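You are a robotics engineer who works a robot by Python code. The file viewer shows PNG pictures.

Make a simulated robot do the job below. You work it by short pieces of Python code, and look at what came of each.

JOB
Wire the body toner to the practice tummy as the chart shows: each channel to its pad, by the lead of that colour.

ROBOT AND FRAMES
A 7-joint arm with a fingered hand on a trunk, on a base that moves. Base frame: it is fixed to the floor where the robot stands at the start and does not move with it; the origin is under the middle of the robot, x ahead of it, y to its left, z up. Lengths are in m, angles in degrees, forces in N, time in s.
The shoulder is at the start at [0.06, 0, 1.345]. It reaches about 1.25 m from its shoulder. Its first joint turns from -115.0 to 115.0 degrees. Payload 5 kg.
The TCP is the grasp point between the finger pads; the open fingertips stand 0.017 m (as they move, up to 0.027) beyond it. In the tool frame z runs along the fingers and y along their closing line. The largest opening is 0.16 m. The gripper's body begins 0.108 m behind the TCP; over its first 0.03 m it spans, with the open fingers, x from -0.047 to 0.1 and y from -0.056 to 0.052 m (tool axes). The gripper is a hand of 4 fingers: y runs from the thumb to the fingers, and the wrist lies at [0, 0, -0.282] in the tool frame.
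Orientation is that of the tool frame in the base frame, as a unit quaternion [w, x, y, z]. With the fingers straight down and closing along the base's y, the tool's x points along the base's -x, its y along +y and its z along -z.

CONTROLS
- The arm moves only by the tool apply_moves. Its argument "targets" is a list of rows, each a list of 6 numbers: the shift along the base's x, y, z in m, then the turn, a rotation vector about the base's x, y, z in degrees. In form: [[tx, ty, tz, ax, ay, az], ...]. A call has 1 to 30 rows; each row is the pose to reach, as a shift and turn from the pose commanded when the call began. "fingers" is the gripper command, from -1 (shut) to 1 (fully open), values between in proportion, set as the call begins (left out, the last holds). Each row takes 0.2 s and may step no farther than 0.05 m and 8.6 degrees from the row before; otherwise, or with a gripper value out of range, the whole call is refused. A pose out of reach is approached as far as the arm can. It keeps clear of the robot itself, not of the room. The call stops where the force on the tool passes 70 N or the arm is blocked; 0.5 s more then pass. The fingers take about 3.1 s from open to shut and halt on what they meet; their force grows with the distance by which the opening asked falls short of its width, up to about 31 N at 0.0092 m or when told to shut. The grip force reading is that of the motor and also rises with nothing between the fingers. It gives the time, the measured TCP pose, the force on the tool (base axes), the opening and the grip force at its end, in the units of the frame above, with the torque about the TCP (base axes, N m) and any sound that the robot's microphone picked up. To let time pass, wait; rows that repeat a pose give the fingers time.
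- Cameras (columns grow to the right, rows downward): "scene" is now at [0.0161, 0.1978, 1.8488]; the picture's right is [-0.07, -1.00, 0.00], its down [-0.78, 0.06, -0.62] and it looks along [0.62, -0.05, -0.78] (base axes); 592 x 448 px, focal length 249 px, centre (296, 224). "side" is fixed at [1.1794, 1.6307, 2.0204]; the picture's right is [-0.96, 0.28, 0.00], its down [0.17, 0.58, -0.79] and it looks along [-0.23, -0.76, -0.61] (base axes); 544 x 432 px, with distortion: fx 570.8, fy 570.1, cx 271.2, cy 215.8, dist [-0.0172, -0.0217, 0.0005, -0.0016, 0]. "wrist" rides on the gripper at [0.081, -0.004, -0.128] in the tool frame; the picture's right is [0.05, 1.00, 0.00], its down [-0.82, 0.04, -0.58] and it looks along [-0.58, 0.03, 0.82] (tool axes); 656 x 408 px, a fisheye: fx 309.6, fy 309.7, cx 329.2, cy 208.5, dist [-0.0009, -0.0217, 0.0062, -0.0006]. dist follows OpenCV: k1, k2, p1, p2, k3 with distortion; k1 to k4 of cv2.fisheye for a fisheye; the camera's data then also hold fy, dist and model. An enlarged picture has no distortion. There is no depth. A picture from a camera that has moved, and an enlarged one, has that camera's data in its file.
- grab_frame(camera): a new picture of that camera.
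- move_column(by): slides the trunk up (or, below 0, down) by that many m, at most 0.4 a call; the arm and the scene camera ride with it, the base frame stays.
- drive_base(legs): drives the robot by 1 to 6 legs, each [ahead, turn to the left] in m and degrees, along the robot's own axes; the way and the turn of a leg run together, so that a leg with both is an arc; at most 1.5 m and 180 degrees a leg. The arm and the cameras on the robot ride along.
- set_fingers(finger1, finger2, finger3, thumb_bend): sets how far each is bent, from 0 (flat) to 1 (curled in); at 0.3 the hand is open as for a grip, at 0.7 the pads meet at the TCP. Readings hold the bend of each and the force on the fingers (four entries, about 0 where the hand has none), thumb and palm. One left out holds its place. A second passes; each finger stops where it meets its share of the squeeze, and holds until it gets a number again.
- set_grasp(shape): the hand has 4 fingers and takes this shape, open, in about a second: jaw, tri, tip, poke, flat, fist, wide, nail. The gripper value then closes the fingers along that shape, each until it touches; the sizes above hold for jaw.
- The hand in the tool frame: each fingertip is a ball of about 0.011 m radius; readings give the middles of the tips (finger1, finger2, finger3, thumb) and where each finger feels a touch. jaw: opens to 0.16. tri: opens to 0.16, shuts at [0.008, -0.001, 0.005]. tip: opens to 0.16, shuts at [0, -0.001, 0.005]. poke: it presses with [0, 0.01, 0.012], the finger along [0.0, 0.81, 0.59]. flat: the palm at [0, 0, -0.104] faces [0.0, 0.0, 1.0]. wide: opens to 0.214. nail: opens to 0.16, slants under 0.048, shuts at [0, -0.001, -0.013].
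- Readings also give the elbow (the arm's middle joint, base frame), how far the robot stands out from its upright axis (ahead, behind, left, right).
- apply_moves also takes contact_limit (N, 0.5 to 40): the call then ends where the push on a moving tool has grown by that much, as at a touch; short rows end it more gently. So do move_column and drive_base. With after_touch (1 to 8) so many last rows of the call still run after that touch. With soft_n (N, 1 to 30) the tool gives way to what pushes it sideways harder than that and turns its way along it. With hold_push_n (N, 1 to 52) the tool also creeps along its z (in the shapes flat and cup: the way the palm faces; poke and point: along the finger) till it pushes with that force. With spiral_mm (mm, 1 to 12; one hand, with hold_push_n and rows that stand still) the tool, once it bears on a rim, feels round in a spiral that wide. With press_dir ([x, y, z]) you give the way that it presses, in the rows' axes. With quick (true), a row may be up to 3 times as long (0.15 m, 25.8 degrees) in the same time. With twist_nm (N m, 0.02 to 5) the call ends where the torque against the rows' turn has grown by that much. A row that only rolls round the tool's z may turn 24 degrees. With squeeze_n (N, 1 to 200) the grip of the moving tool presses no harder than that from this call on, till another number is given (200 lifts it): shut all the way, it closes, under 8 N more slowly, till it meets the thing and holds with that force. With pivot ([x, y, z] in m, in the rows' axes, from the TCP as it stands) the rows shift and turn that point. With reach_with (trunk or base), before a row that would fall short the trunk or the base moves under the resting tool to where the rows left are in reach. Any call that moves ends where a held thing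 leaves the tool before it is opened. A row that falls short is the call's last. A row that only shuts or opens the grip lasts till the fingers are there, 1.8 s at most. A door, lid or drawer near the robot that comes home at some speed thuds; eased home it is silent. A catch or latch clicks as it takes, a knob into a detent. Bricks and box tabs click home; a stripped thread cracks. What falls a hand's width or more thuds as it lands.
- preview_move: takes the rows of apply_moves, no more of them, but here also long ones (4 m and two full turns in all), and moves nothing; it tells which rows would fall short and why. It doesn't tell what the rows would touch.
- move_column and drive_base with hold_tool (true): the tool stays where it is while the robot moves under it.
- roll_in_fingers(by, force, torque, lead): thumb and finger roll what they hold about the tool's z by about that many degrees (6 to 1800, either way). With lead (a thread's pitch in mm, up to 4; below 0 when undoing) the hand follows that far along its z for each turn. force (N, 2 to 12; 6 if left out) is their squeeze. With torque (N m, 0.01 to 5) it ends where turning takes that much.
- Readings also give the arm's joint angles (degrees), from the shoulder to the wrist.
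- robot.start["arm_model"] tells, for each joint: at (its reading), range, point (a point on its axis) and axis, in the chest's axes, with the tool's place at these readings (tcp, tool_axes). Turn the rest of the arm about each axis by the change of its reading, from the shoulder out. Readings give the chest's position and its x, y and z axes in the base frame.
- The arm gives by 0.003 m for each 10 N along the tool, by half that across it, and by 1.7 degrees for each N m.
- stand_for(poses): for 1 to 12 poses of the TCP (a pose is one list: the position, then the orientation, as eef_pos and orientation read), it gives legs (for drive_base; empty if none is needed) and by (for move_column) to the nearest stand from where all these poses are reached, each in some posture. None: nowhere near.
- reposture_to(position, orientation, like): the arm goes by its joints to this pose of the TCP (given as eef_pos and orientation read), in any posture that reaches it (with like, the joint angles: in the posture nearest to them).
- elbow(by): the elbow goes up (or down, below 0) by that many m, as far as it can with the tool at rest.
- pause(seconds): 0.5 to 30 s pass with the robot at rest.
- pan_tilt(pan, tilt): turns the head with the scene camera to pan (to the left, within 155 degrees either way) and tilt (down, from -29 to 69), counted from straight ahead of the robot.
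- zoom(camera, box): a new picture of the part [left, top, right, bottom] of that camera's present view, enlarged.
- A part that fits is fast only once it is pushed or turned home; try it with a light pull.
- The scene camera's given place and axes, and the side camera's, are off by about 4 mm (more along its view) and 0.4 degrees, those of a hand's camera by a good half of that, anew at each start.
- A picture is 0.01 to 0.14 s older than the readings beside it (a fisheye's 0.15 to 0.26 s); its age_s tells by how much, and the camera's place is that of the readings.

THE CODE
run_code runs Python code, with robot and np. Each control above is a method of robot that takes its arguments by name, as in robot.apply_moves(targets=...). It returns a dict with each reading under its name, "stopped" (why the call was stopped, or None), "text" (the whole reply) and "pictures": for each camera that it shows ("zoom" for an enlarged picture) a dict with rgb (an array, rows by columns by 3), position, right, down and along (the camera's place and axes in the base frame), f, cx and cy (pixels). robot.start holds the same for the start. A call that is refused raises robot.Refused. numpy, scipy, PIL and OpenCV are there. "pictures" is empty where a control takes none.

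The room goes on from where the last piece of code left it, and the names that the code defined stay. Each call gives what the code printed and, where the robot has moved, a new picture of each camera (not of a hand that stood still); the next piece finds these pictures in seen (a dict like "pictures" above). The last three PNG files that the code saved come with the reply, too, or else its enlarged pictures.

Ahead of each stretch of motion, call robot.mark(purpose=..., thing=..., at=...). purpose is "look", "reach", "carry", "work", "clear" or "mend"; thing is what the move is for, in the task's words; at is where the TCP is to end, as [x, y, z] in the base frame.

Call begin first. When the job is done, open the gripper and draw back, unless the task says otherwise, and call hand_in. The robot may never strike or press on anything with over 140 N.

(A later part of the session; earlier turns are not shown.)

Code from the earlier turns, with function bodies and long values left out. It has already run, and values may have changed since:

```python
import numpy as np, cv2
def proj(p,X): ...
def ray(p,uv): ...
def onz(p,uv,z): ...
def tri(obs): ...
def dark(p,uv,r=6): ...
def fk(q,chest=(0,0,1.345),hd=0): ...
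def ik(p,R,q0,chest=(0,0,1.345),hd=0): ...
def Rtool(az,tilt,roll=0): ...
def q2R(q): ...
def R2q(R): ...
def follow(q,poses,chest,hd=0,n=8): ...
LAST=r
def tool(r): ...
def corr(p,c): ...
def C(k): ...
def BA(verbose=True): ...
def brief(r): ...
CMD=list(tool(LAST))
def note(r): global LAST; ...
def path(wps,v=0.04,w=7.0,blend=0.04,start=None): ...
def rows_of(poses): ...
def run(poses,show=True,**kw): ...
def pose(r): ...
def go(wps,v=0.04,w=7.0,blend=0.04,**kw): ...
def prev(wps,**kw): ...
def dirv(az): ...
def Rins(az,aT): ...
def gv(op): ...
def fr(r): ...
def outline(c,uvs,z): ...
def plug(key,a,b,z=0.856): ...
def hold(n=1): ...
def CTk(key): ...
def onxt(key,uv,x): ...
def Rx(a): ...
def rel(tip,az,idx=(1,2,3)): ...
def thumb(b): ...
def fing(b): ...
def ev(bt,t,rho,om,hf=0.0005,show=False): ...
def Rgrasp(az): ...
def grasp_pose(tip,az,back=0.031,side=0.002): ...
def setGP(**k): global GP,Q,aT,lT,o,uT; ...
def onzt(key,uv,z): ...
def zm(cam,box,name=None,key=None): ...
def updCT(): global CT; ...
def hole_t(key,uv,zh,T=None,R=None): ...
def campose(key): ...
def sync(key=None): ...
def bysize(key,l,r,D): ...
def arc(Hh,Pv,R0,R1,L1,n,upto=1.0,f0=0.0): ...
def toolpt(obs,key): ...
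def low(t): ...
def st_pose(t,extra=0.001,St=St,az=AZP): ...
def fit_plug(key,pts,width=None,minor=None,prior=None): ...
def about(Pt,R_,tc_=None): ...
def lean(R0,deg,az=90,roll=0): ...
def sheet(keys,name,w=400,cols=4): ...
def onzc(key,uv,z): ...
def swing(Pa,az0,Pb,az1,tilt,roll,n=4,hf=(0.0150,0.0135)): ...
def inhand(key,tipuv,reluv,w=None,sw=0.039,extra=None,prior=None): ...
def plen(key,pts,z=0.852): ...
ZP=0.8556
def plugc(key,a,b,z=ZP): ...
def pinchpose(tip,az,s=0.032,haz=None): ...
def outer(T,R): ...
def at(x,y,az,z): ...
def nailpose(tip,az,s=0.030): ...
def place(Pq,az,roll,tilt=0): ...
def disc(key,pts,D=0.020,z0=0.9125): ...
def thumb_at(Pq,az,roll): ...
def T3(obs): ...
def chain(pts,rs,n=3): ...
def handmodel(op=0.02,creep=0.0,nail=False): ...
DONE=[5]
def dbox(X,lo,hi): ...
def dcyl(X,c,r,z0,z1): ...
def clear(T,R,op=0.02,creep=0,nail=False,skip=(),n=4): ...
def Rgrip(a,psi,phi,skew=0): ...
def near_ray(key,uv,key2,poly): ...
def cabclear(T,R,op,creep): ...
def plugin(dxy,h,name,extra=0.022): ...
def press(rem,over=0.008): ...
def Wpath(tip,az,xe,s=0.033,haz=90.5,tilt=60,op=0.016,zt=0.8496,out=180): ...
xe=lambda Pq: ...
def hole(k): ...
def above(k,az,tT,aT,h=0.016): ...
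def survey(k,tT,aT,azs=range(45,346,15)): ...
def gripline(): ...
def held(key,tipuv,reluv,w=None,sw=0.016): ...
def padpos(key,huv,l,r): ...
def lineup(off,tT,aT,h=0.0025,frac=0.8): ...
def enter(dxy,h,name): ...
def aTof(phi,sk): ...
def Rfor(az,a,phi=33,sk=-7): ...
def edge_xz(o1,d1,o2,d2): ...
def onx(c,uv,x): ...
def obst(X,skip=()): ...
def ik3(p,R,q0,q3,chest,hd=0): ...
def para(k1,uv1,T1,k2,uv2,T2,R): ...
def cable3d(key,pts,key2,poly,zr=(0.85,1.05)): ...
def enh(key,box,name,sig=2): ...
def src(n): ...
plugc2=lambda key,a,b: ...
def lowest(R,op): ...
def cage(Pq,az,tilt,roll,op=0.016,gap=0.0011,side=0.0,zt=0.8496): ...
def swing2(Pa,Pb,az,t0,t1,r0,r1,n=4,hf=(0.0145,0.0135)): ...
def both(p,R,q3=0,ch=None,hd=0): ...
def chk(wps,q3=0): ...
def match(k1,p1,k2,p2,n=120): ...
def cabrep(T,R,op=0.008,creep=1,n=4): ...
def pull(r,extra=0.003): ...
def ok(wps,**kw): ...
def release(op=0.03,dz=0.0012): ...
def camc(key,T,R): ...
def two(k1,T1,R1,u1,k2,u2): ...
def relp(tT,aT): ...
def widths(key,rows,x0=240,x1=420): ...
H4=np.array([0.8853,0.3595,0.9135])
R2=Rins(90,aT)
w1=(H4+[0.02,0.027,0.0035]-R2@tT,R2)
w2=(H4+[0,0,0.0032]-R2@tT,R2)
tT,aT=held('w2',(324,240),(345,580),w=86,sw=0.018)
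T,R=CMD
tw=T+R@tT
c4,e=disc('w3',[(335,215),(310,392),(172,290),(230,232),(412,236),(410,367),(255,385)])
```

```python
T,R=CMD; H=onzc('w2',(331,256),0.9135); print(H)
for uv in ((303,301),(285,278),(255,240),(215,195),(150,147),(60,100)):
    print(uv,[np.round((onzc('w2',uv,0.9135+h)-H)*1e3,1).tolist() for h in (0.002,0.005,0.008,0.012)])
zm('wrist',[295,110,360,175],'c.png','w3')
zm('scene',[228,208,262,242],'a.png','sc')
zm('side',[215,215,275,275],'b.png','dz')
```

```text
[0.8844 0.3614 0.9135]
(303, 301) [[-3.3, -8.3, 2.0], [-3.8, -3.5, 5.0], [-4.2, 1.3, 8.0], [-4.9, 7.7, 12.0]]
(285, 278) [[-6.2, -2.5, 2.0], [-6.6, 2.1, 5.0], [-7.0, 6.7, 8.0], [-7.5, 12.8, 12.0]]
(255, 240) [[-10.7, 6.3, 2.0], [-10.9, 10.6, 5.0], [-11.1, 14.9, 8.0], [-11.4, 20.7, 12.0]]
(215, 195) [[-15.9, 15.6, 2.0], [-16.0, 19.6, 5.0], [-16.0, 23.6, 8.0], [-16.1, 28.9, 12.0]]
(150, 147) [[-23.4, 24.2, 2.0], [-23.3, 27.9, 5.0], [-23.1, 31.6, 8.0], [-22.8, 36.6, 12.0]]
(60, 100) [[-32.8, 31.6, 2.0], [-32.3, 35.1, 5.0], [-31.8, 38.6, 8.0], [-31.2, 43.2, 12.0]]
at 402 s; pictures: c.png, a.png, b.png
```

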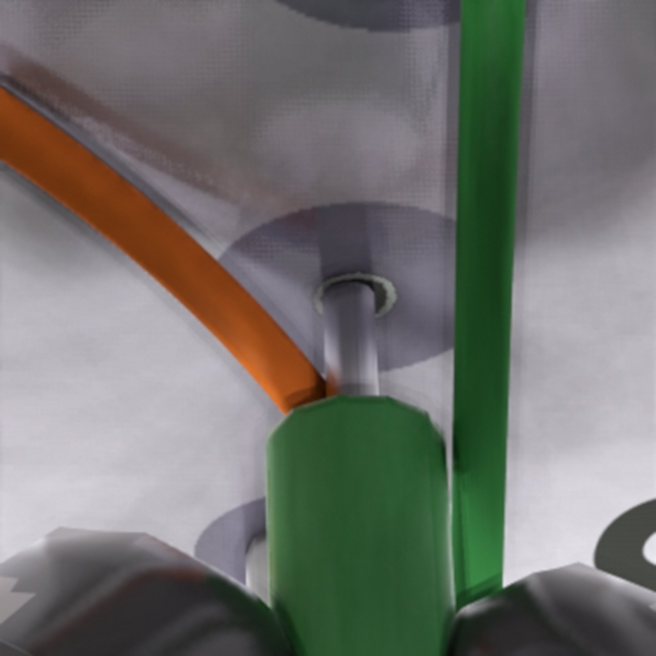

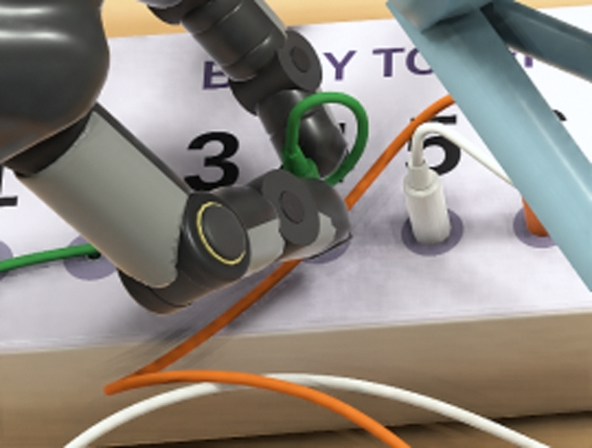

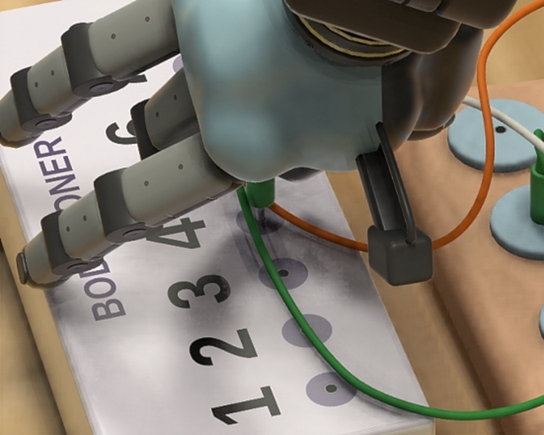

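```python
T,R=CMD[0].copy(),CMD[1].copy()
top=(np.array([0.965,0.41,1.17]),Rins(85,aT))
wps=[(T+[0,0,0.012],R),(T+[0.012,0.012,0.05],R),top]
if ok(wps):
    robot.mark(purpose='mend',thing='green plug: free the orange cable from under it and uncurl the lead',at=[float(x) for x in top[0]])
    r=run([(T+[0,0,0.004],R)],show=False)
    r=go(wps,v=0.025,w=5,blend=0.008); fr(r)
    zm('scene',[190,160,310,290],'a.png','sc')
    zm('side',[180,140,340,305],'b.png','dt')
```

```text
every row is in reach
t 405.1 stop: None | pos [0.967, 0.4068, 1.1709] F [0.6, -0.2, 0.5]  Tq [-0.03, 0.01, 0.02]
   bend [0.26, 0.69, 0.27, 0.68] ff [0.1, 21.0, 0.0, 0.0, 21.4, 0.0] q [-35.7, 55.1, 9.5, 51.9, 145.3, -95.5, -130.6]
   > touch: [-, [0.0008, 0.0064, 0.004], -, [0.0008, -0.0064, 0.0037]]
   > joints allow a turn about the tool's z of: [310.0, -50.0]
405.1 tip op 0.0084 bend [0.26, 0.69, 0.27, 0.68] tips [[0.0298, 0.0947, 0.0039], [0.0009, 0.0122, 0.0063], [-0.0308, 0.0953, 0.004], [0.0, -0.0156, 0.0028]] ff [0.1, 21.0, 0.0, 0.0, 21.4, 0.0]
at 405 s; pictures: scene, wrist, side, a.png, b.png
```

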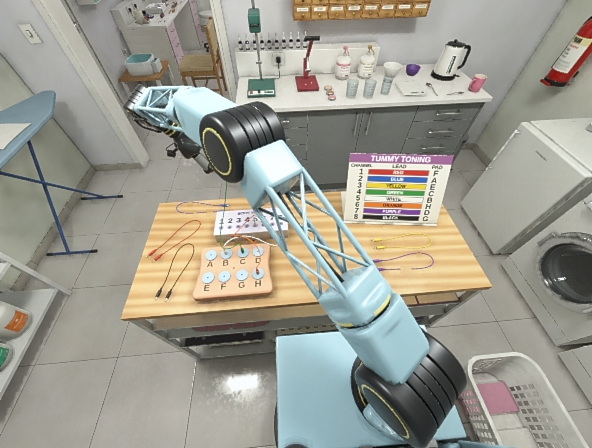

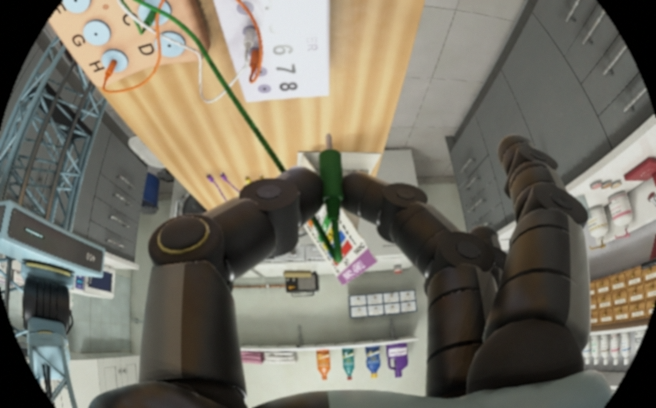

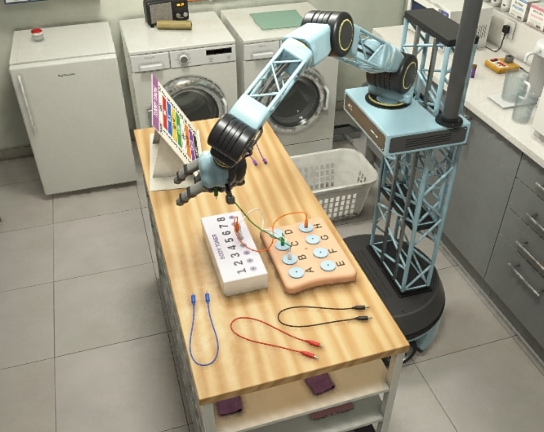

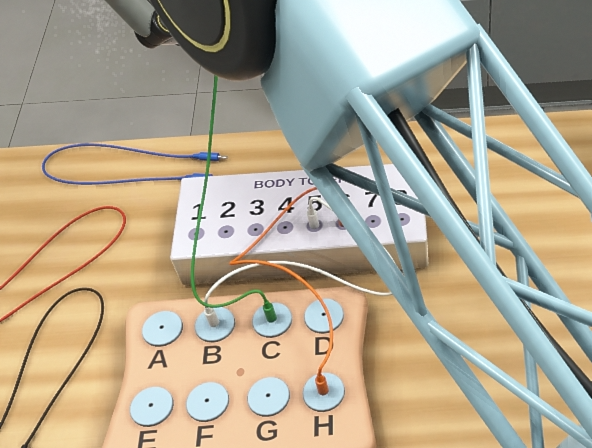

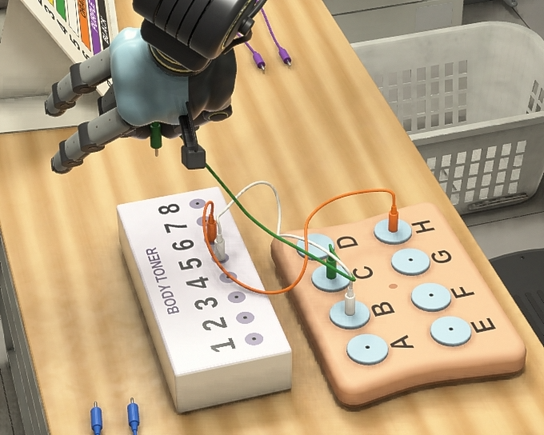

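```python
R3=Rins(130,aT); off=np.array([-0.005,-0.003,0.045])
wps=[(np.array([0.92,0.42,1.07]),Rins(112,aT)),(H4+off-R3@tT,R3)]
if ok(wps):
    robot.mark(purpose='carry',thing='green plug to socket 4',at=[float(x) for x in H4+[0,0,0.003]-R3@tT])
    r=go(wps,v=0.022,w=5,blend=0.03); fr(r)
    zm('wrist',[200,20,460,280],'c.png','w2')
    zm('scene',[190,180,300,290],'a.png','sc')
    zm('side',[205,185,335,305],'b.png','dt')
```

```text
every row is in reach
t 407.8 stop: None | pos [0.8808, 0.3544, 0.9962] F [-0.1, 0.2, 0.1]  Tq [0.03, -0.02, 0.02]
   bend [0.27, 0.7, 0.27, 0.68] ff [0.0, 21.2, 0.0, 0.0, 21.3, 0.0] q [-36.0, 43.0, 9.6, 102.4, 119.9, -48.9, -131.7]
   > touch: [-, [0.0016, 0.0059, 0.0037], -, [0.0003, -0.0063, 0.0035]]
   > joints allow a turn about the tool's z of: [330.0, -40.0]
407.8 tip op 0.0084 bend [0.27, 0.7, 0.27, 0.68] tips [[0.0302, 0.0942, 0.0048], [0.0009, 0.0122, 0.0063], [-0.0308, 0.0953, 0.004], [0.0, -0.0156, 0.0028]] ff [0.0, 21.2, 0.0, 0.0, 21.3, 0.0]
at 408 s; pictures: scene, wrist, side, c.png, a.png, b.png
```

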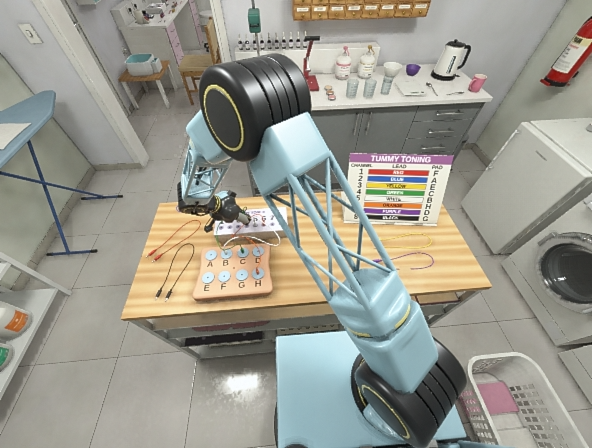

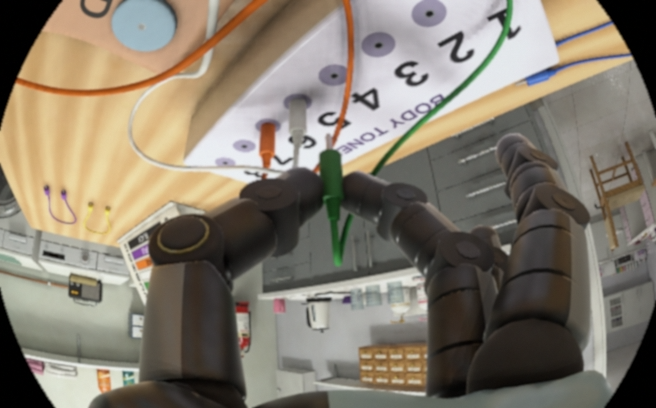

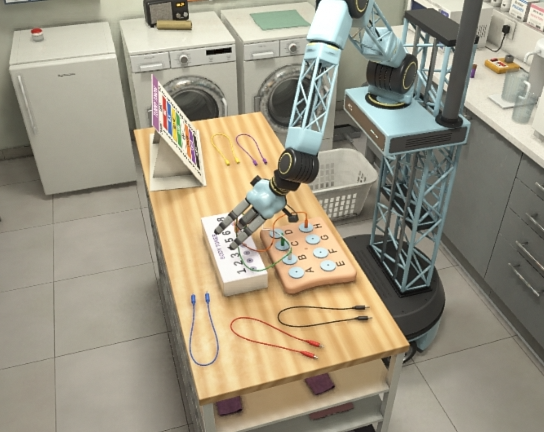

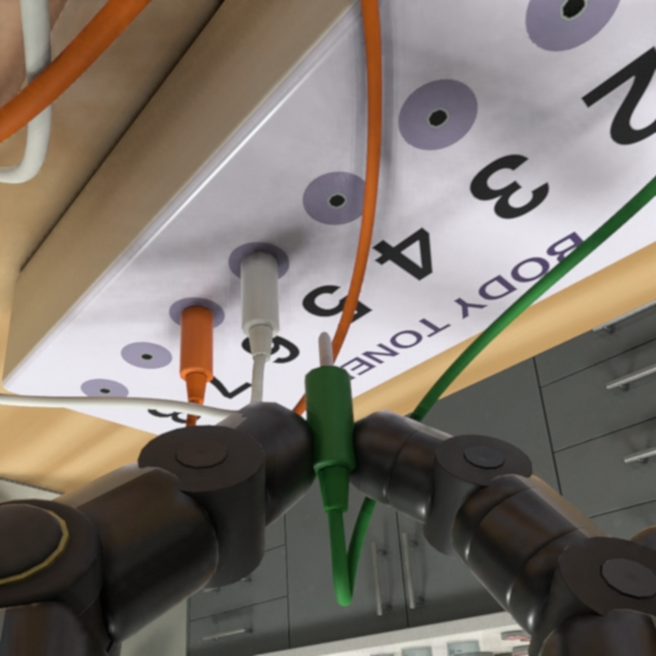

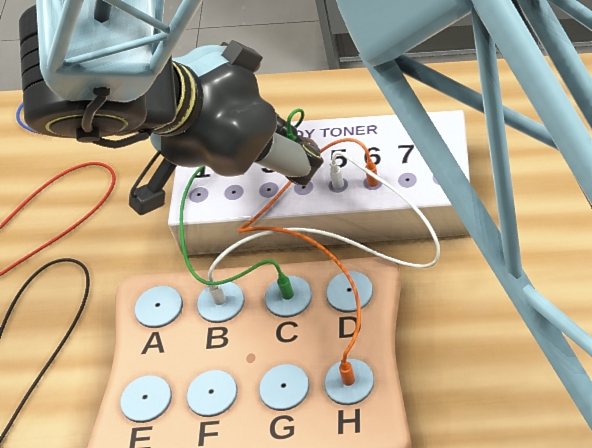

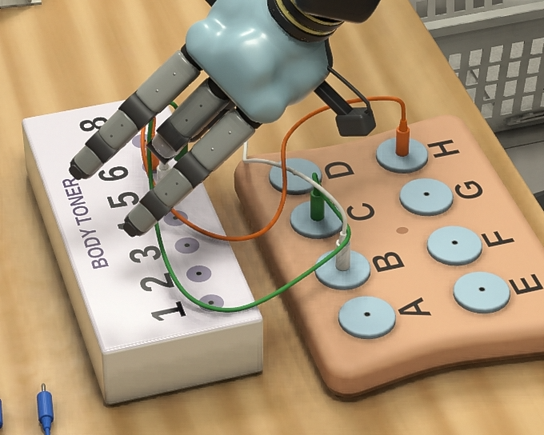

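```python
def near(key,pts,key2,poly,ref):
    for uv in pts:
        o,d=ray(C(key),uv); ts=np.linspace(0.05,0.3,500); X=o+ts[:,None]*d
        pl=np.concatenate([np.linspace(poly[i],poly[i+1],40) for i in range(len(poly)-1)])
        e=np.linalg.norm(proj(C(key2),X)[:,None]-pl[None],axis=2).min(1); i=e.argmin()
        print(uv,np.round((X[i]-ref)*1e3,1),'e %.1f'%e[i])
Hm=T3([('w2',(337,201)),('dt',(176,217))])
print('orange'); near('w2',[(372,20),(374,100),(371,180),(364,240),(354,295),(340,345),(300,410)],'sc',[(241,229),(260,210),(280,190),(295,176),(325,152),(345,142),(360,141),(372,152)],Hm)
print('orange'); near('w2',[(372,20),(374,100),(371,180),(364,240),(354,295),(340,345),(300,410)],'dt',[(265,228),(240,239),(215,235),(190,224),(168,205),(150,178),(143,150)],Hm)
print('green'); near('w2',[(650,185),(580,252),(500,325),(450,378),(420,415),(367,505),(350,590)],'dt',[(220,309),(195,303),(172,280),(160,245),(154,200),(151,160),(153,125),(175,103)],Hm)
tT,aT=held('w2',(324,333),(335,511),w=46,sw=0.018)
c4,e=disc('w2',[(302,200),(335,172),(338,224),(310,182),(312,218)]); print(c4,e,onzc('w2',(337,201),0.9135))
c3,e=disc('w2',[(398,120),(478,110),(438,79),(436,150)]); print(c3,e,onzc('w2',(438,118),0.9135))
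print(CMD[0]+CMD[1]@tT)
```

```text
[0.8872 0.3583 0.9145] [0.0008 0.0008]
orange
(372, 20) [-33.5  42.2   4. ] e 0.2
(374, 100) [-20.   31.1   4.9] e 0.1
(371, 180) [-5.3 17.   7.9] e 0.0
(364, 240) [ 6.5  3.8 11.7] e 0.1
(354, 295) [ 20.  -12.8  14.3] e 0.2
(340, 345) [ 33.  -31.6  17.9] e 0.1
(300, 410) [ 28.4 -48.3  38. ] e 3.0
orange
(372, 20) [-34.4  42.8   5.6] e 0.2
(374, 100) [-19.8  30.9   4.5] e 0.1
(371, 180) [-5.3 17.   7.9] e 0.1
(364, 240) [ 3.8  5.8 14.7] e 0.2
(354, 295) [11.  -5.4 23.1] e 0.1
(340, 345) [ 16.5 -17.2  32.1] e 0.2
(300, 410) [ 17.2 -36.9  46.3] e 0.3
green
(650, 185) [28.4 71.3 28. ] e 0.4
(580, 252) [27.6 53.3 36.1] e 0.1
(500, 325) [24.9 30.9 46.5] e 0.4
(450, 378) [22.3 15.8 56.4] e 0.2
(420, 415) [20.4  6.2 64.2] e 0.2
(367, 505) [ 14.3 -10.   86.6] e 0.3
(350, 590) [ -0.6  -4.9 111.9] e 0.3
tip [ 0.0198 -0.0026  0.0317] phi 33.3 skew -4.7 s 34.2 res [0.2 0.6] G [ 0.0012 -0.0002  0.0031]
[0.8868 0.358  0.9096] [-0.05 -0.03  0.01  0.07 -0.  ] [0.8846 0.3604 0.9135]
[0.8829 0.3969 0.9141] [-0.03 -0.03  0.03  0.03] [0.8838 0.3964 0.9135]
[0.8802 0.3562 0.9585]
at 408 s; pictures: none, as the robot has not moved
```

```python
H4=np.array([0.8843,0.3604,0.9135]); R3=Rins(130,aT)
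f_=lambda o:(H4+np.array(o)*1e-3-R3@tT,R3)
wps=[f_((-5,-4,20)),f_((-4,-3,2.6)),f_((12,8,2.6)),f_((12,8,2.6)),f_((0,0,2.6))]
robot.mark(purpose='mend',thing='orange cable: nudge it off socket 4',at=[float(x) for x in wps[-1][0]])
r=go(wps[:3],v=0.009,w=3,blend=0.002,show=False)
r=go(wps[4:],v=0.009,w=3,blend=0.002)
zm('wrist',[270,80,390,240],'c.png','w2')
zm('wrist',[295,100,360,165],'b.png','w3')
zm('side',[215,215,275,275],'a.png','dz')
```

```text
t 411.4 stop: None | pos [0.8855, 0.3579, 0.9528] F [-0.7, 0.5, -0.3]  Tq [0.02, 0.01, 0.05]
   bend [0.27, 0.7, 0.27, 0.68] ff [0.0, 21.0, 0.0, 0.1, 21.2, 0.0] q [-36.2, 47.0, 8.9, 101.1, 117.9, -46.1, -129.3]
   > touch: [-, [0.0017, 0.0061, 0.0042], -, [0.0009, -0.0055, 0.0022]]
   > joints allow a turn about the tool's z of: [330.0, -50.0]
at 411 s; pictures: scene, wrist, side, c.png, b.png, a.png
```

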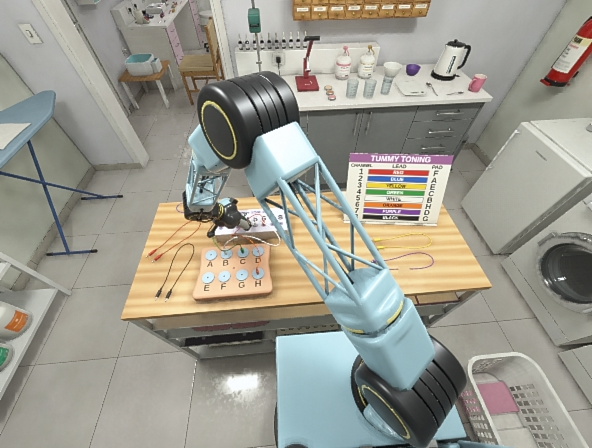

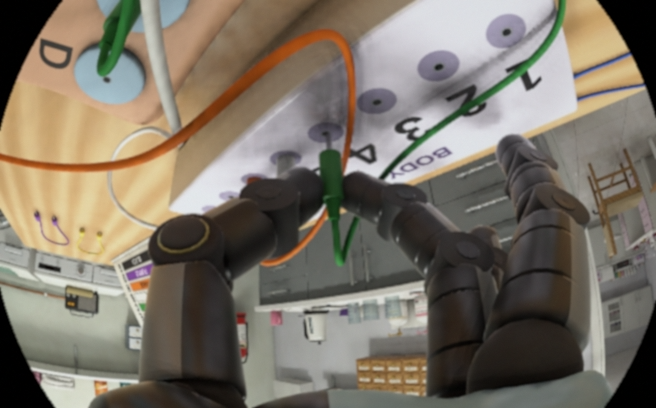

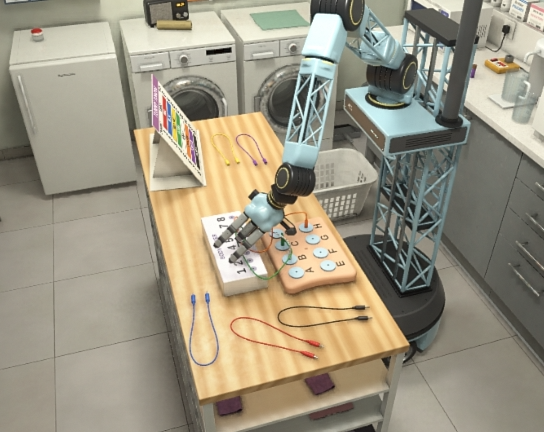

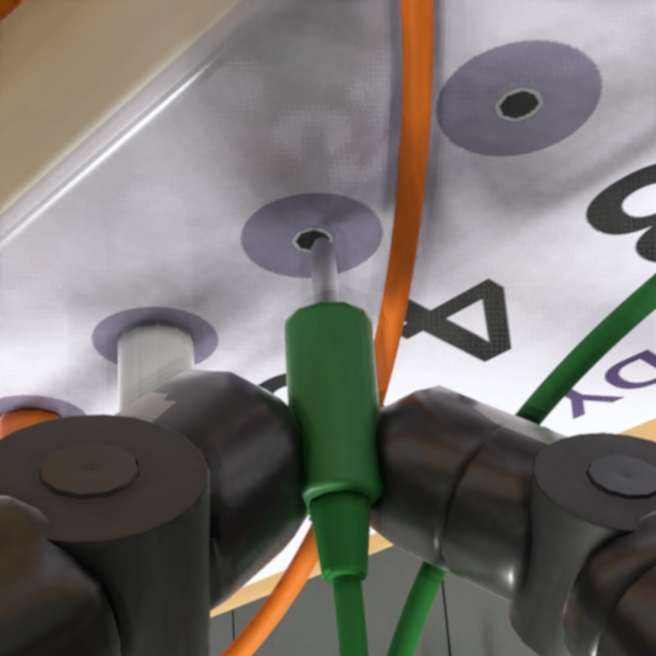

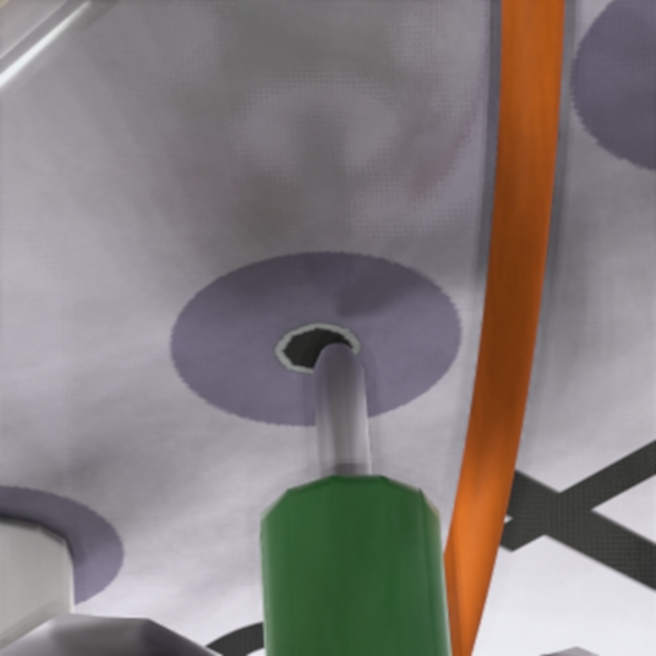

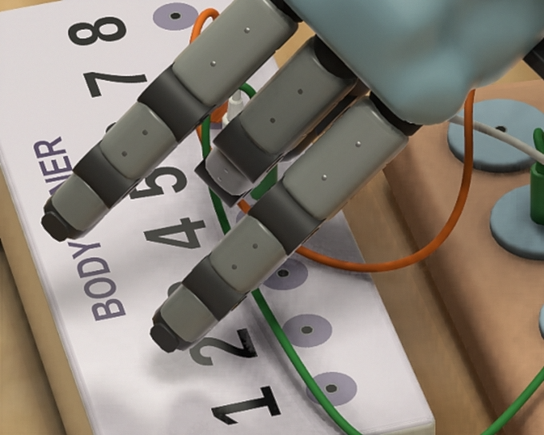

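```python
tT,aT=held('w2',(324,238),(344,578),w=86,sw=0.018)
T,R=CMD; tw=T+R@tT
c4,e=disc('w3',[(171,345),(461,332),(325,252),(300,424),(220,277),(420,277),(410,397),(215,400)]); print(c4,e)
print((tw-c4)*1e3,(tw-onzc('w3',(318,349),0.9135))*1e3, R@aT)
print(np.linalg.norm(onzc('w2',(312,240),0.9135)-onzc('w2',(519,105),0.9135)))
enh('w3',(230,170,430,420),'b.png',1.5)
```

```text
tip [ 0.0203 -0.0023  0.0313] phi 33.8 skew -4.5 s 34.4 res [0.6 1.8] G [0.0017 0.0003 0.0025]
[0.8857 0.3572 0.9131] [ 0.08  0.15 -0.    0.14  0.04 -0.14 -0.09 -0.2 ]
[-1.6127  3.8659  3.014 ] [-1.9274  3.9828  2.6527] [-0.0033  0.0074 -1.    ]
0.03679652991008681
at 411 s; pictures: b.png
```

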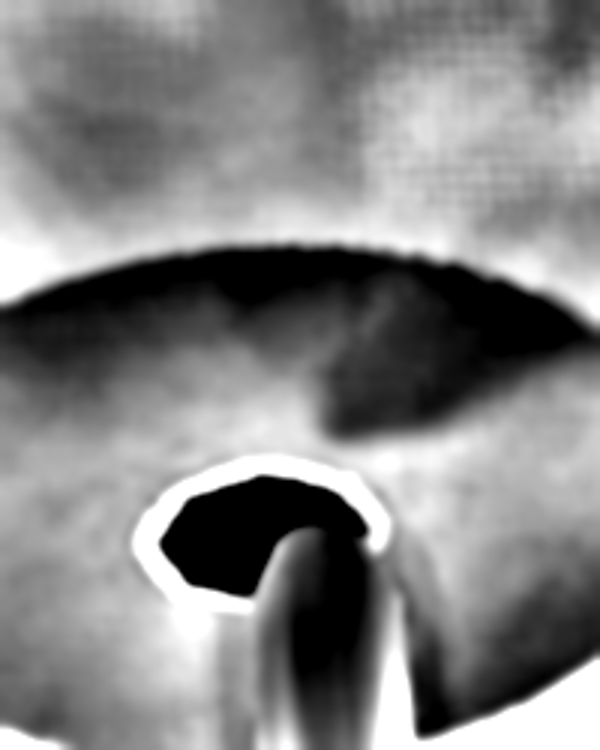

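```python
T,R=CMD[0].copy(),CMD[1].copy()
robot.mark(purpose='work',thing='green plug into socket 4',at=[float(x) for x in T+[0.0016,-0.0038,-0.017]])
r=run([(T+np.array([0.0016,-0.0038,0])*u,R) for u in (0.6,1)])
zm('wrist',[295,100,360,165],'c.png','w3')
enh('w3',(230,170,430,420),'b.png',1.5)
```

```text
t 412.1 stop: None | pos [0.8861, 0.3541, 0.9532] F [0.7, -1.1, -0.2]  Tq [0.01, 0.02, 0.05]
   bend [0.27, 0.7, 0.27, 0.68] ff [0.1, 21.1, 0.0, 0.1, 21.2, 0.1] q [-35.9, 46.8, 8.9, 101.4, 117.7, -45.9, -129.3]
   > touch: [-, [0.0017, 0.0057, 0.0036], -, [0.0007, -0.0061, 0.0028]]
   > joints allow a turn about the tool's z of: [330.0, -50.0]
at 412 s; pictures: scene, wrist, side, c.png, b.png
```

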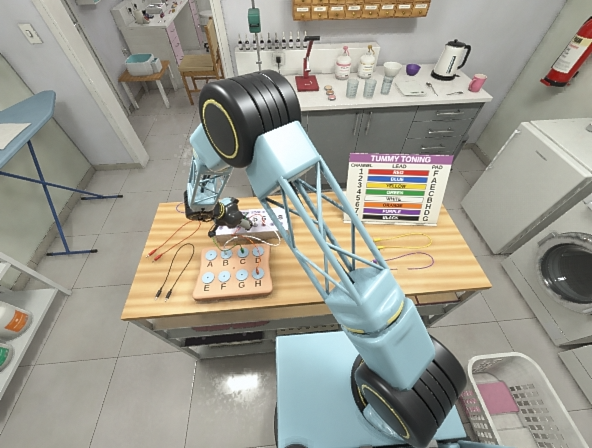

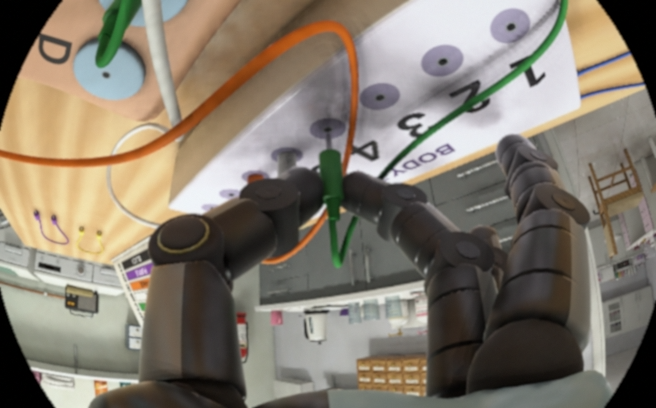

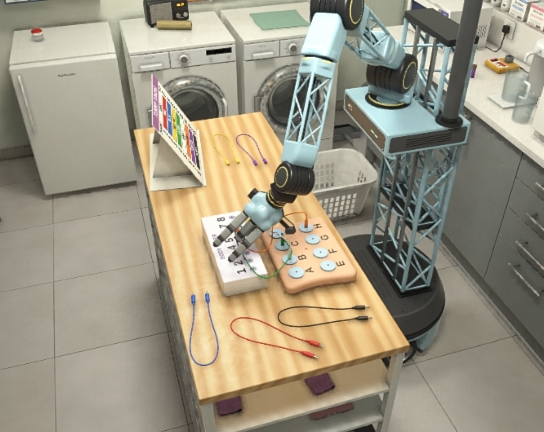

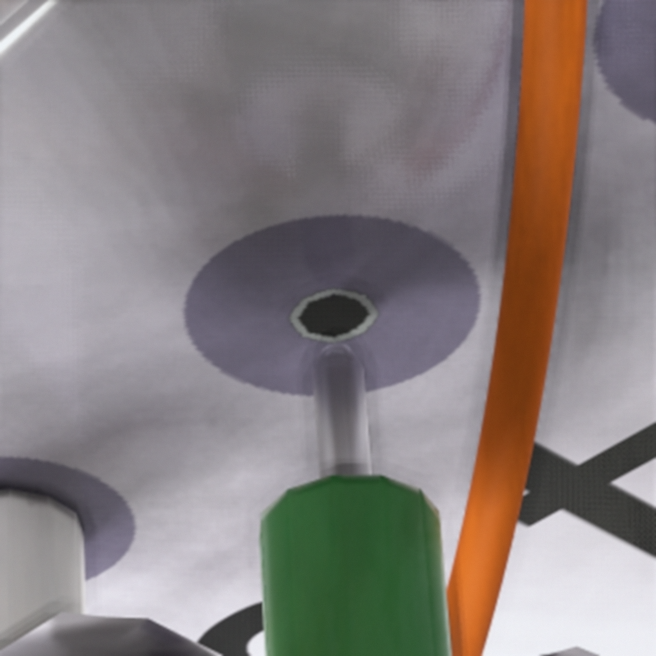

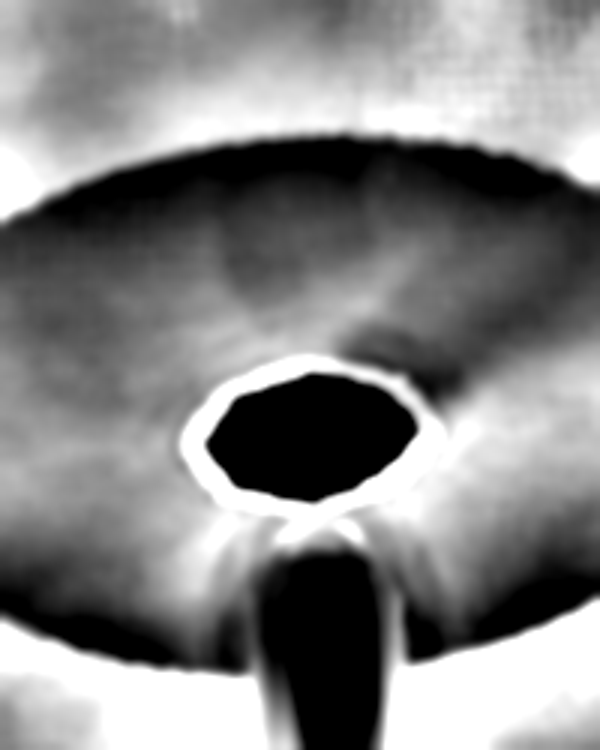

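```python
r,dep=enter(-0.0002*dirv(40)[:2],0.0028,'green plug into socket 4')
zm('wrist',[270,80,390,240],'c.png','w2')
```

```text
t 413.3 stop: None | pos [0.8877, 0.3556, 0.9468] F [-0.1, 0.0, 0.0]  Tq [-0.02, 0.02, -0.03]
   bend [0.27, 0.7, 0.27, 0.68] ff [0.0, 21.3, 0.0, 0.0, 21.8, 0.0] q [-35.9, 47.5, 8.8, 101.1, 117.3, -45.7, -128.9]
   > touch: [-, [0.0012, 0.0066, 0.0041], -, [0.0007, -0.0054, 0.0033]]
   > joints allow a turn about the tool's z of: [330.0, -50.0]
depth 4.0 mm [0.0, 21.3, 0.0, 0.0, 21.8, 0.0]
at 413 s; pictures: scene, wrist, side, c.png
```

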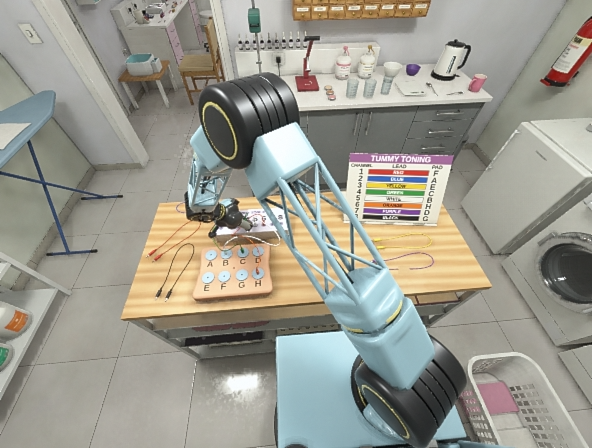

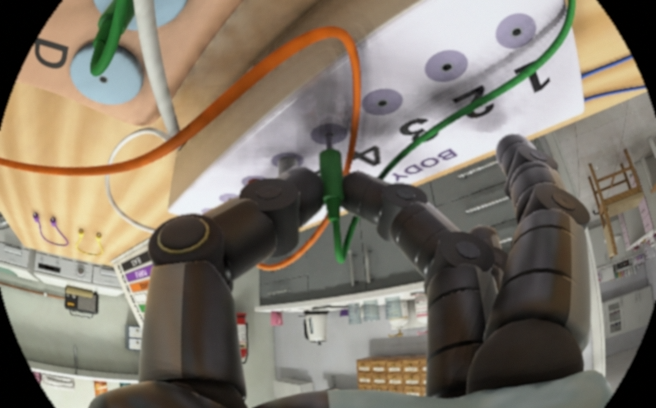

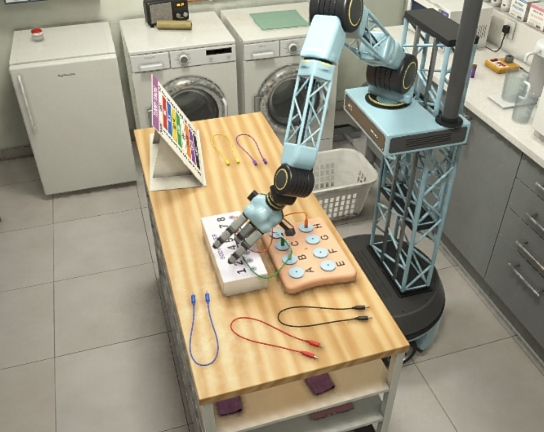

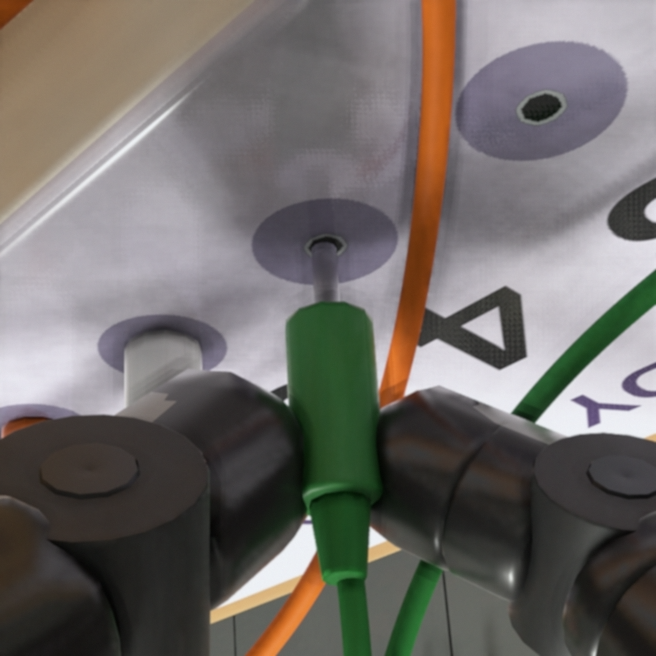

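```python
r=press(0.0108,0.0075)
if 'snap' in r['text']:
    robot.mark(purpose='work',thing='green plug in socket 4: light pull',at=[float(x) for x in CMD[0]+[0,0,0.007]])
    r=pull(r)
zm('wrist',[270,80,390,240],'c.png','w2')
```

```text
t 414.9 stop: None | pos [0.8882, 0.3553, 0.9348] F [0.1, -2.2, 15.7]  Tq [0.0, 0.01, 0.0]
   bend [0.27, 0.69, 0.27, 0.68] ff [0.0, 24.0, 0.0, 0.0, 25.9, 0.0] q [-36.8, 48.6, 7.7, 100.8, 116.9, -44.9, -127.9]
   > touch: [-, [0.001, 0.0057, 0.0035], -, [0.0008, -0.0047, 0.0034]]
   > joints allow a turn about the tool's z of: [330.0, -50.0]
   > heard: snap
414.9 tip op 0.0091 bend [0.27, 0.69, 0.27, 0.68] tips [[0.0302, 0.0942, 0.0048], [0.0, 0.0125, 0.0047], [-0.0308, 0.0953, 0.004], [-0.0001, -0.0137, 0.0017]] ff [0.0, 24.0, 0.0, 0.0, 25.9, 0.0]
pull [0.7, 0.2, -4.0] None []
at 416 s; pictures: scene, wrist, side, c.png
```

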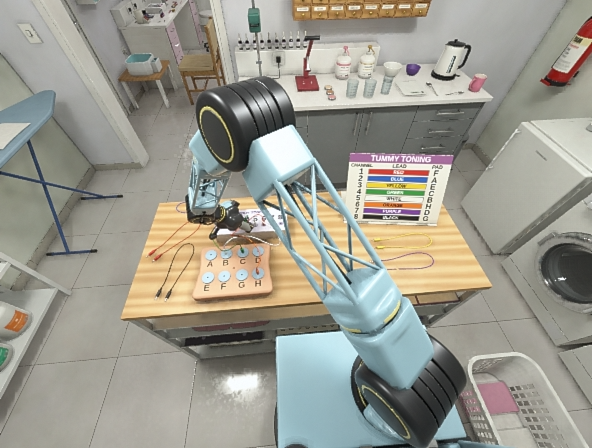

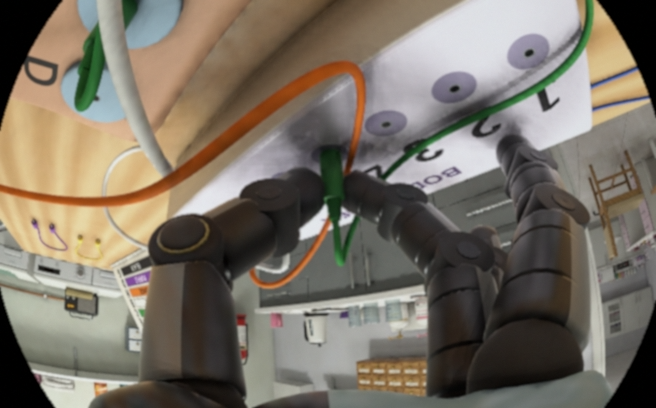

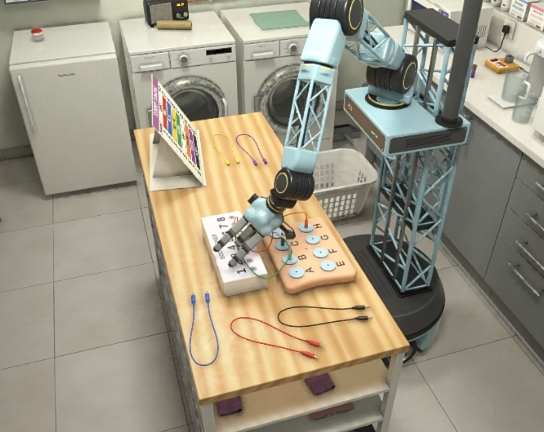

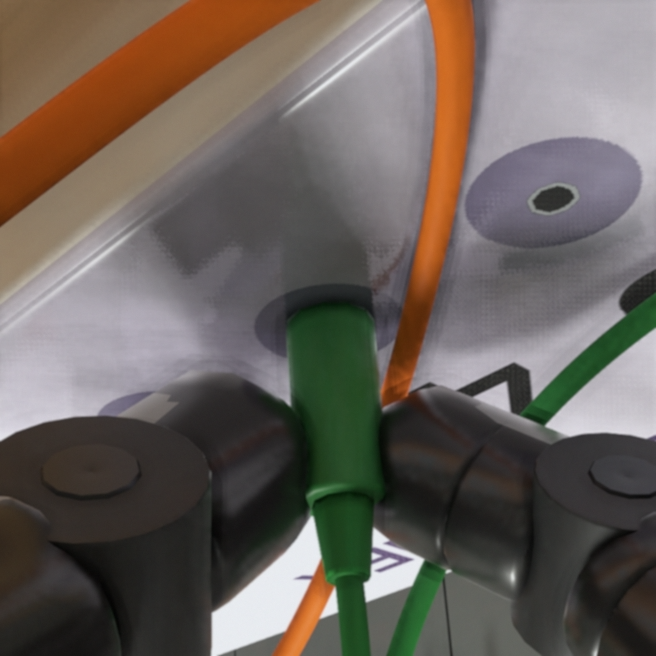

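```python
DONE.append(4)
zm('scene',[360,225,450,285],'a.png','sp')
zm('side',[205,120,285,180],'b.png','dp')
T,R=CMD[0].copy(),CMD[1].copy()
tipP=np.array([0.672,-0.140,ZP]); Pq=tipP-0.033*dirv(90)
st=cage(Pq,90,20,-2,side=0.0015,gap=0.002)
Pe=np.array([0.564+0.0043,Pq[1],ZP]); Pa=Pe+[0.006,0,0]
W=[st,cage(Pa,95,20,-2)]+swing2(Pa,Pe,96,20,60,-2,-23)
wps=[(T-R[:,2]*0.05+[0,0,0.005],R),(np.array([0.80,0.28,1.10]),Rins(135,aTof(30,0))),(np.array([0.72,0.0,1.05]),Rins(120,aTof(15,0))),(st[0]+[0,-0.012,0.03],st[1])]
chk(wps+[W[1],W[-1]]); ok(wps+W)
```

```text
[0.86 0.37 0.98] [[-45, 44, 0, 102, -52, 44, 45], [-45, 44, 0, 102, 128, -44, -135]]
[0.8  0.28 1.1 ] [[-41, 25, 0, 116, -44, 46, 30], [-41, 25, 0, 116, 136, -46, -150]]
[0.72 0.   1.05] [[-9, 15, 0, 138, -34, 25, 10], [-9, 15, 0, 138, 146, -25, -170]]
[ 0.67 -0.19  0.9 ] [[36, 38, 0, 129, 39, 28, -73], [36, 38, 0, 129, -141, -28, 107]]
[ 0.58 -0.17  0.87] [[42, 40, 0, 139, 47, 21, -94], [41, 40, 0, 139, -133, -21, 86]]
[ 0.57 -0.18  0.86] [[58, 61, 0, 119, 39, 63, -116], [58, 61, 0, 119, -141, -63, 64]]
would fall short: row 14, 15, 16 (row 14: the arm would meet the robot's body; short by 0.006 m and 15.0 degrees; another posture of the arm reaches the last pose; with reach_with the robot looks for a place from which the rows are in reach)
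at 416 s; pictures: scene, wrist, side, a.png, b.png
```

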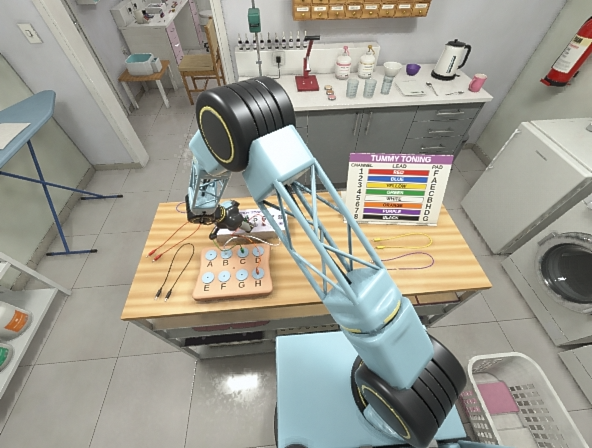

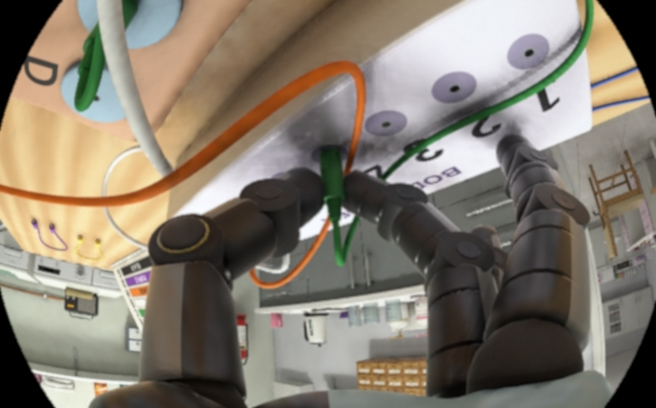

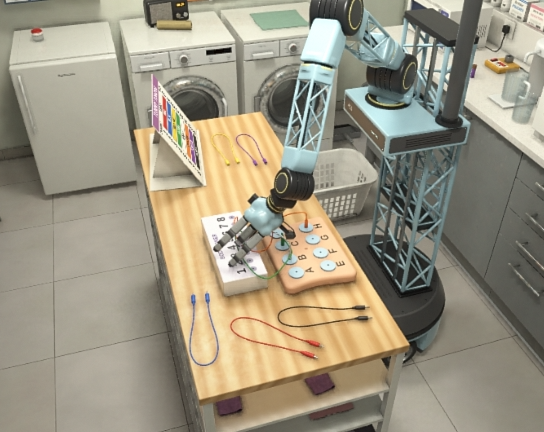

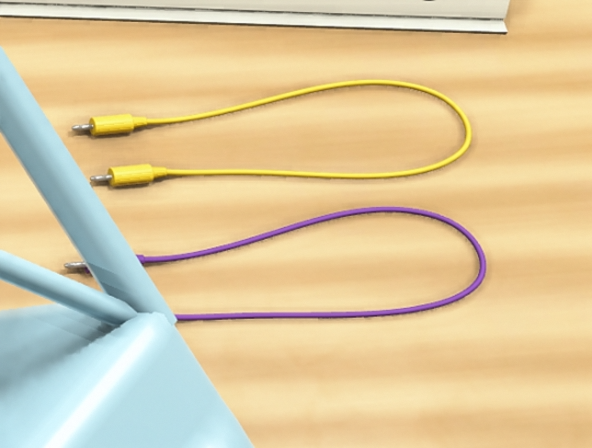

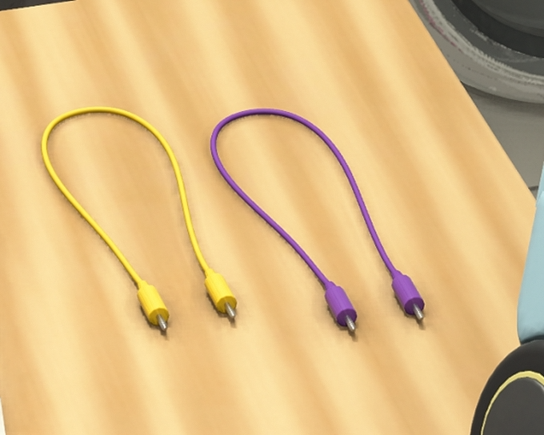

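```python
st=cage(Pq,90,10,-2,side=0.0015,gap=0.002)
hov=(st[0]+[0,-0.006,0.035],st[1])
wd=[(T-R[:,2]*0.045+[0,0,0.005],R),(np.array([0.84,0.37,1.05]),R)]
ch=LAST['chest position']
qa=ik3(wd[-1][0],wd[-1][1],np.array(LAST['joint angles'],float),8,ch)
print(both(*hov)); qb=ik3(hov[0],hov[1],np.array([36,38,0,129,39,28,-73.]),0,ch); print(qa.round(),qb.round())
for u in np.linspace(0,1,9):
    p,R_,pts=fk(qa+(qb-qa)*u,ch); print(p.round(3),R_[:,2].round(2),clear(p,R_,0.03,n=2),cabrep(p,R_,0.03,0,1))
```

```text
[[30, 35, 0, 134, 34, 17, -63], [30, 35, 0, 134, -146, -17, 117]]
[ -40.   37.    8.  105.  127.  -51. -136.] [ 30.  35.  -0. 134.  34.  17. -63.]
[0.84 0.37 1.05] [ 0.43 -0.35 -0.83] [(81.3, 'f2', 'plug4'), (91.4, 'th', 'plug4')] [(71, 'th', 'o')]
[0.911 0.286 1.038] [ 0.49 -0.32 -0.81] [(58.3, 'th', 'plug6'), (73.5, 'th', 'plug5')] [(49, 'th', 'o')]
[0.954 0.199 1.023] [ 0.52 -0.28 -0.81] [(84.0, 'th', 'toner'), (100.0, 'f2', 'toner')] [(92, 'cam', 'o')]
[0.97  0.112 1.003] [ 0.51 -0.24 -0.83] [(102.4, 'f2', 'toner'), (106.3, 'th', 'toner')] [(103, 'cam', 'o')]
[0.957 0.029 0.98 ] [ 0.48 -0.18 -0.86] [(74.4, 'th', 'chart'), (76.0, 'palm', 'chart')] [(140, 'cam', 'w')]
[ 0.918 -0.044  0.955] [ 0.41 -0.11 -0.91] [(13.3, 'palm', 'chart'), (15.0, 'f3', 'chart')] [(187, 'cam', 'w')]
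[ 0.854 -0.106  0.932] [ 0.31 -0.03 -0.95] [(-46.4, 'f3', 'chart'), (8.0, 'f1', 'chart')] [(242, 'cam', 'w')]
[ 0.77  -0.152  0.914] [ 0.18  0.06 -0.98] [(14.9, 'f3', 'chart'), (22.5, 'f1', 'chart')] [(300, 'cam', 'w')]
[ 0.671 -0.18   0.907] [ 0.03  0.17 -0.98] [(36.4, 'th', 'table'), (38.1, 'f2', 'table')] [(358, 'f1', 'w')]
at 416 s; pictures: none, as the robot has not moved
```

```python
def jpath(qs,ch,n=6):
    out=[]
    for a,b in zip(qs[:-1],qs[1:]):
        a,b=np.array(a,float),np.array(b,float)
        for u in np.linspace(0,1,n+1)[1:]: out.append(fk(a+(b-a)*u,ch)[:2])
    return out
qm=np.array([-8,22,3,132,55,-4,-90.])
J=jpath([qa,qm,qb],ch,4)
for p,R_ in J: print(p.round(3),R_[:,2].round(2),clear(p,R_,0.03,n=1),cabrep(p,R_,0.03,0,1))
test=(np.array([0.85,0.05,1.25]),Rins(130,aTof(-15,0)))
print(both(*test))
ok(wd+J); ok(wd+J+[test],v=0.03)
```

```text
[0.91  0.297 1.066] [ 0.56 -0.26 -0.79] [(83.0, 'th', 'plug6')] [(70, 'th', 'o')]
[0.937 0.229 1.072] [ 0.61 -0.14 -0.78] [(114.9, 'th', 'plug6')] [(110, 'th', 'o')]
[0.921 0.163 1.064] [ 0.58 -0.04 -0.81] [(129.1, 'th', 'toner')] [(141, 'f2', 'o')]
[0.862 0.099 1.046] [ 0.47  0.05 -0.88] [(141.0, 'f2', 'toner')] [(139, 'f1', 'o')]
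[0.839 0.013 1.004] [ 0.37  0.04 -0.93] [(92.2, 'f3', 'chart')] [(177, 'f1', 'w')]
[ 0.797 -0.065  0.966] [ 0.25  0.05 -0.97] [(16.8, 'f3', 'chart')] [(227, 'f1', 'w')]
[ 0.74  -0.13   0.933] [ 0.14  0.1  -0.99] [(42.7, 'f3', 'chart')] [(291, 'f1', 'w')]
[ 0.671 -0.18   0.907] [ 0.03  0.17 -0.98] [(36.4, 'th', 'table')] [(358, 'f1', 'w')]
[[0, 19, 0, 99, 12, 72, -45], [0, 19, 0, 99, -168, -72, 135]]
every row is in reach
every row is in reach
at 416 s; pictures: scene, wrist, side
```

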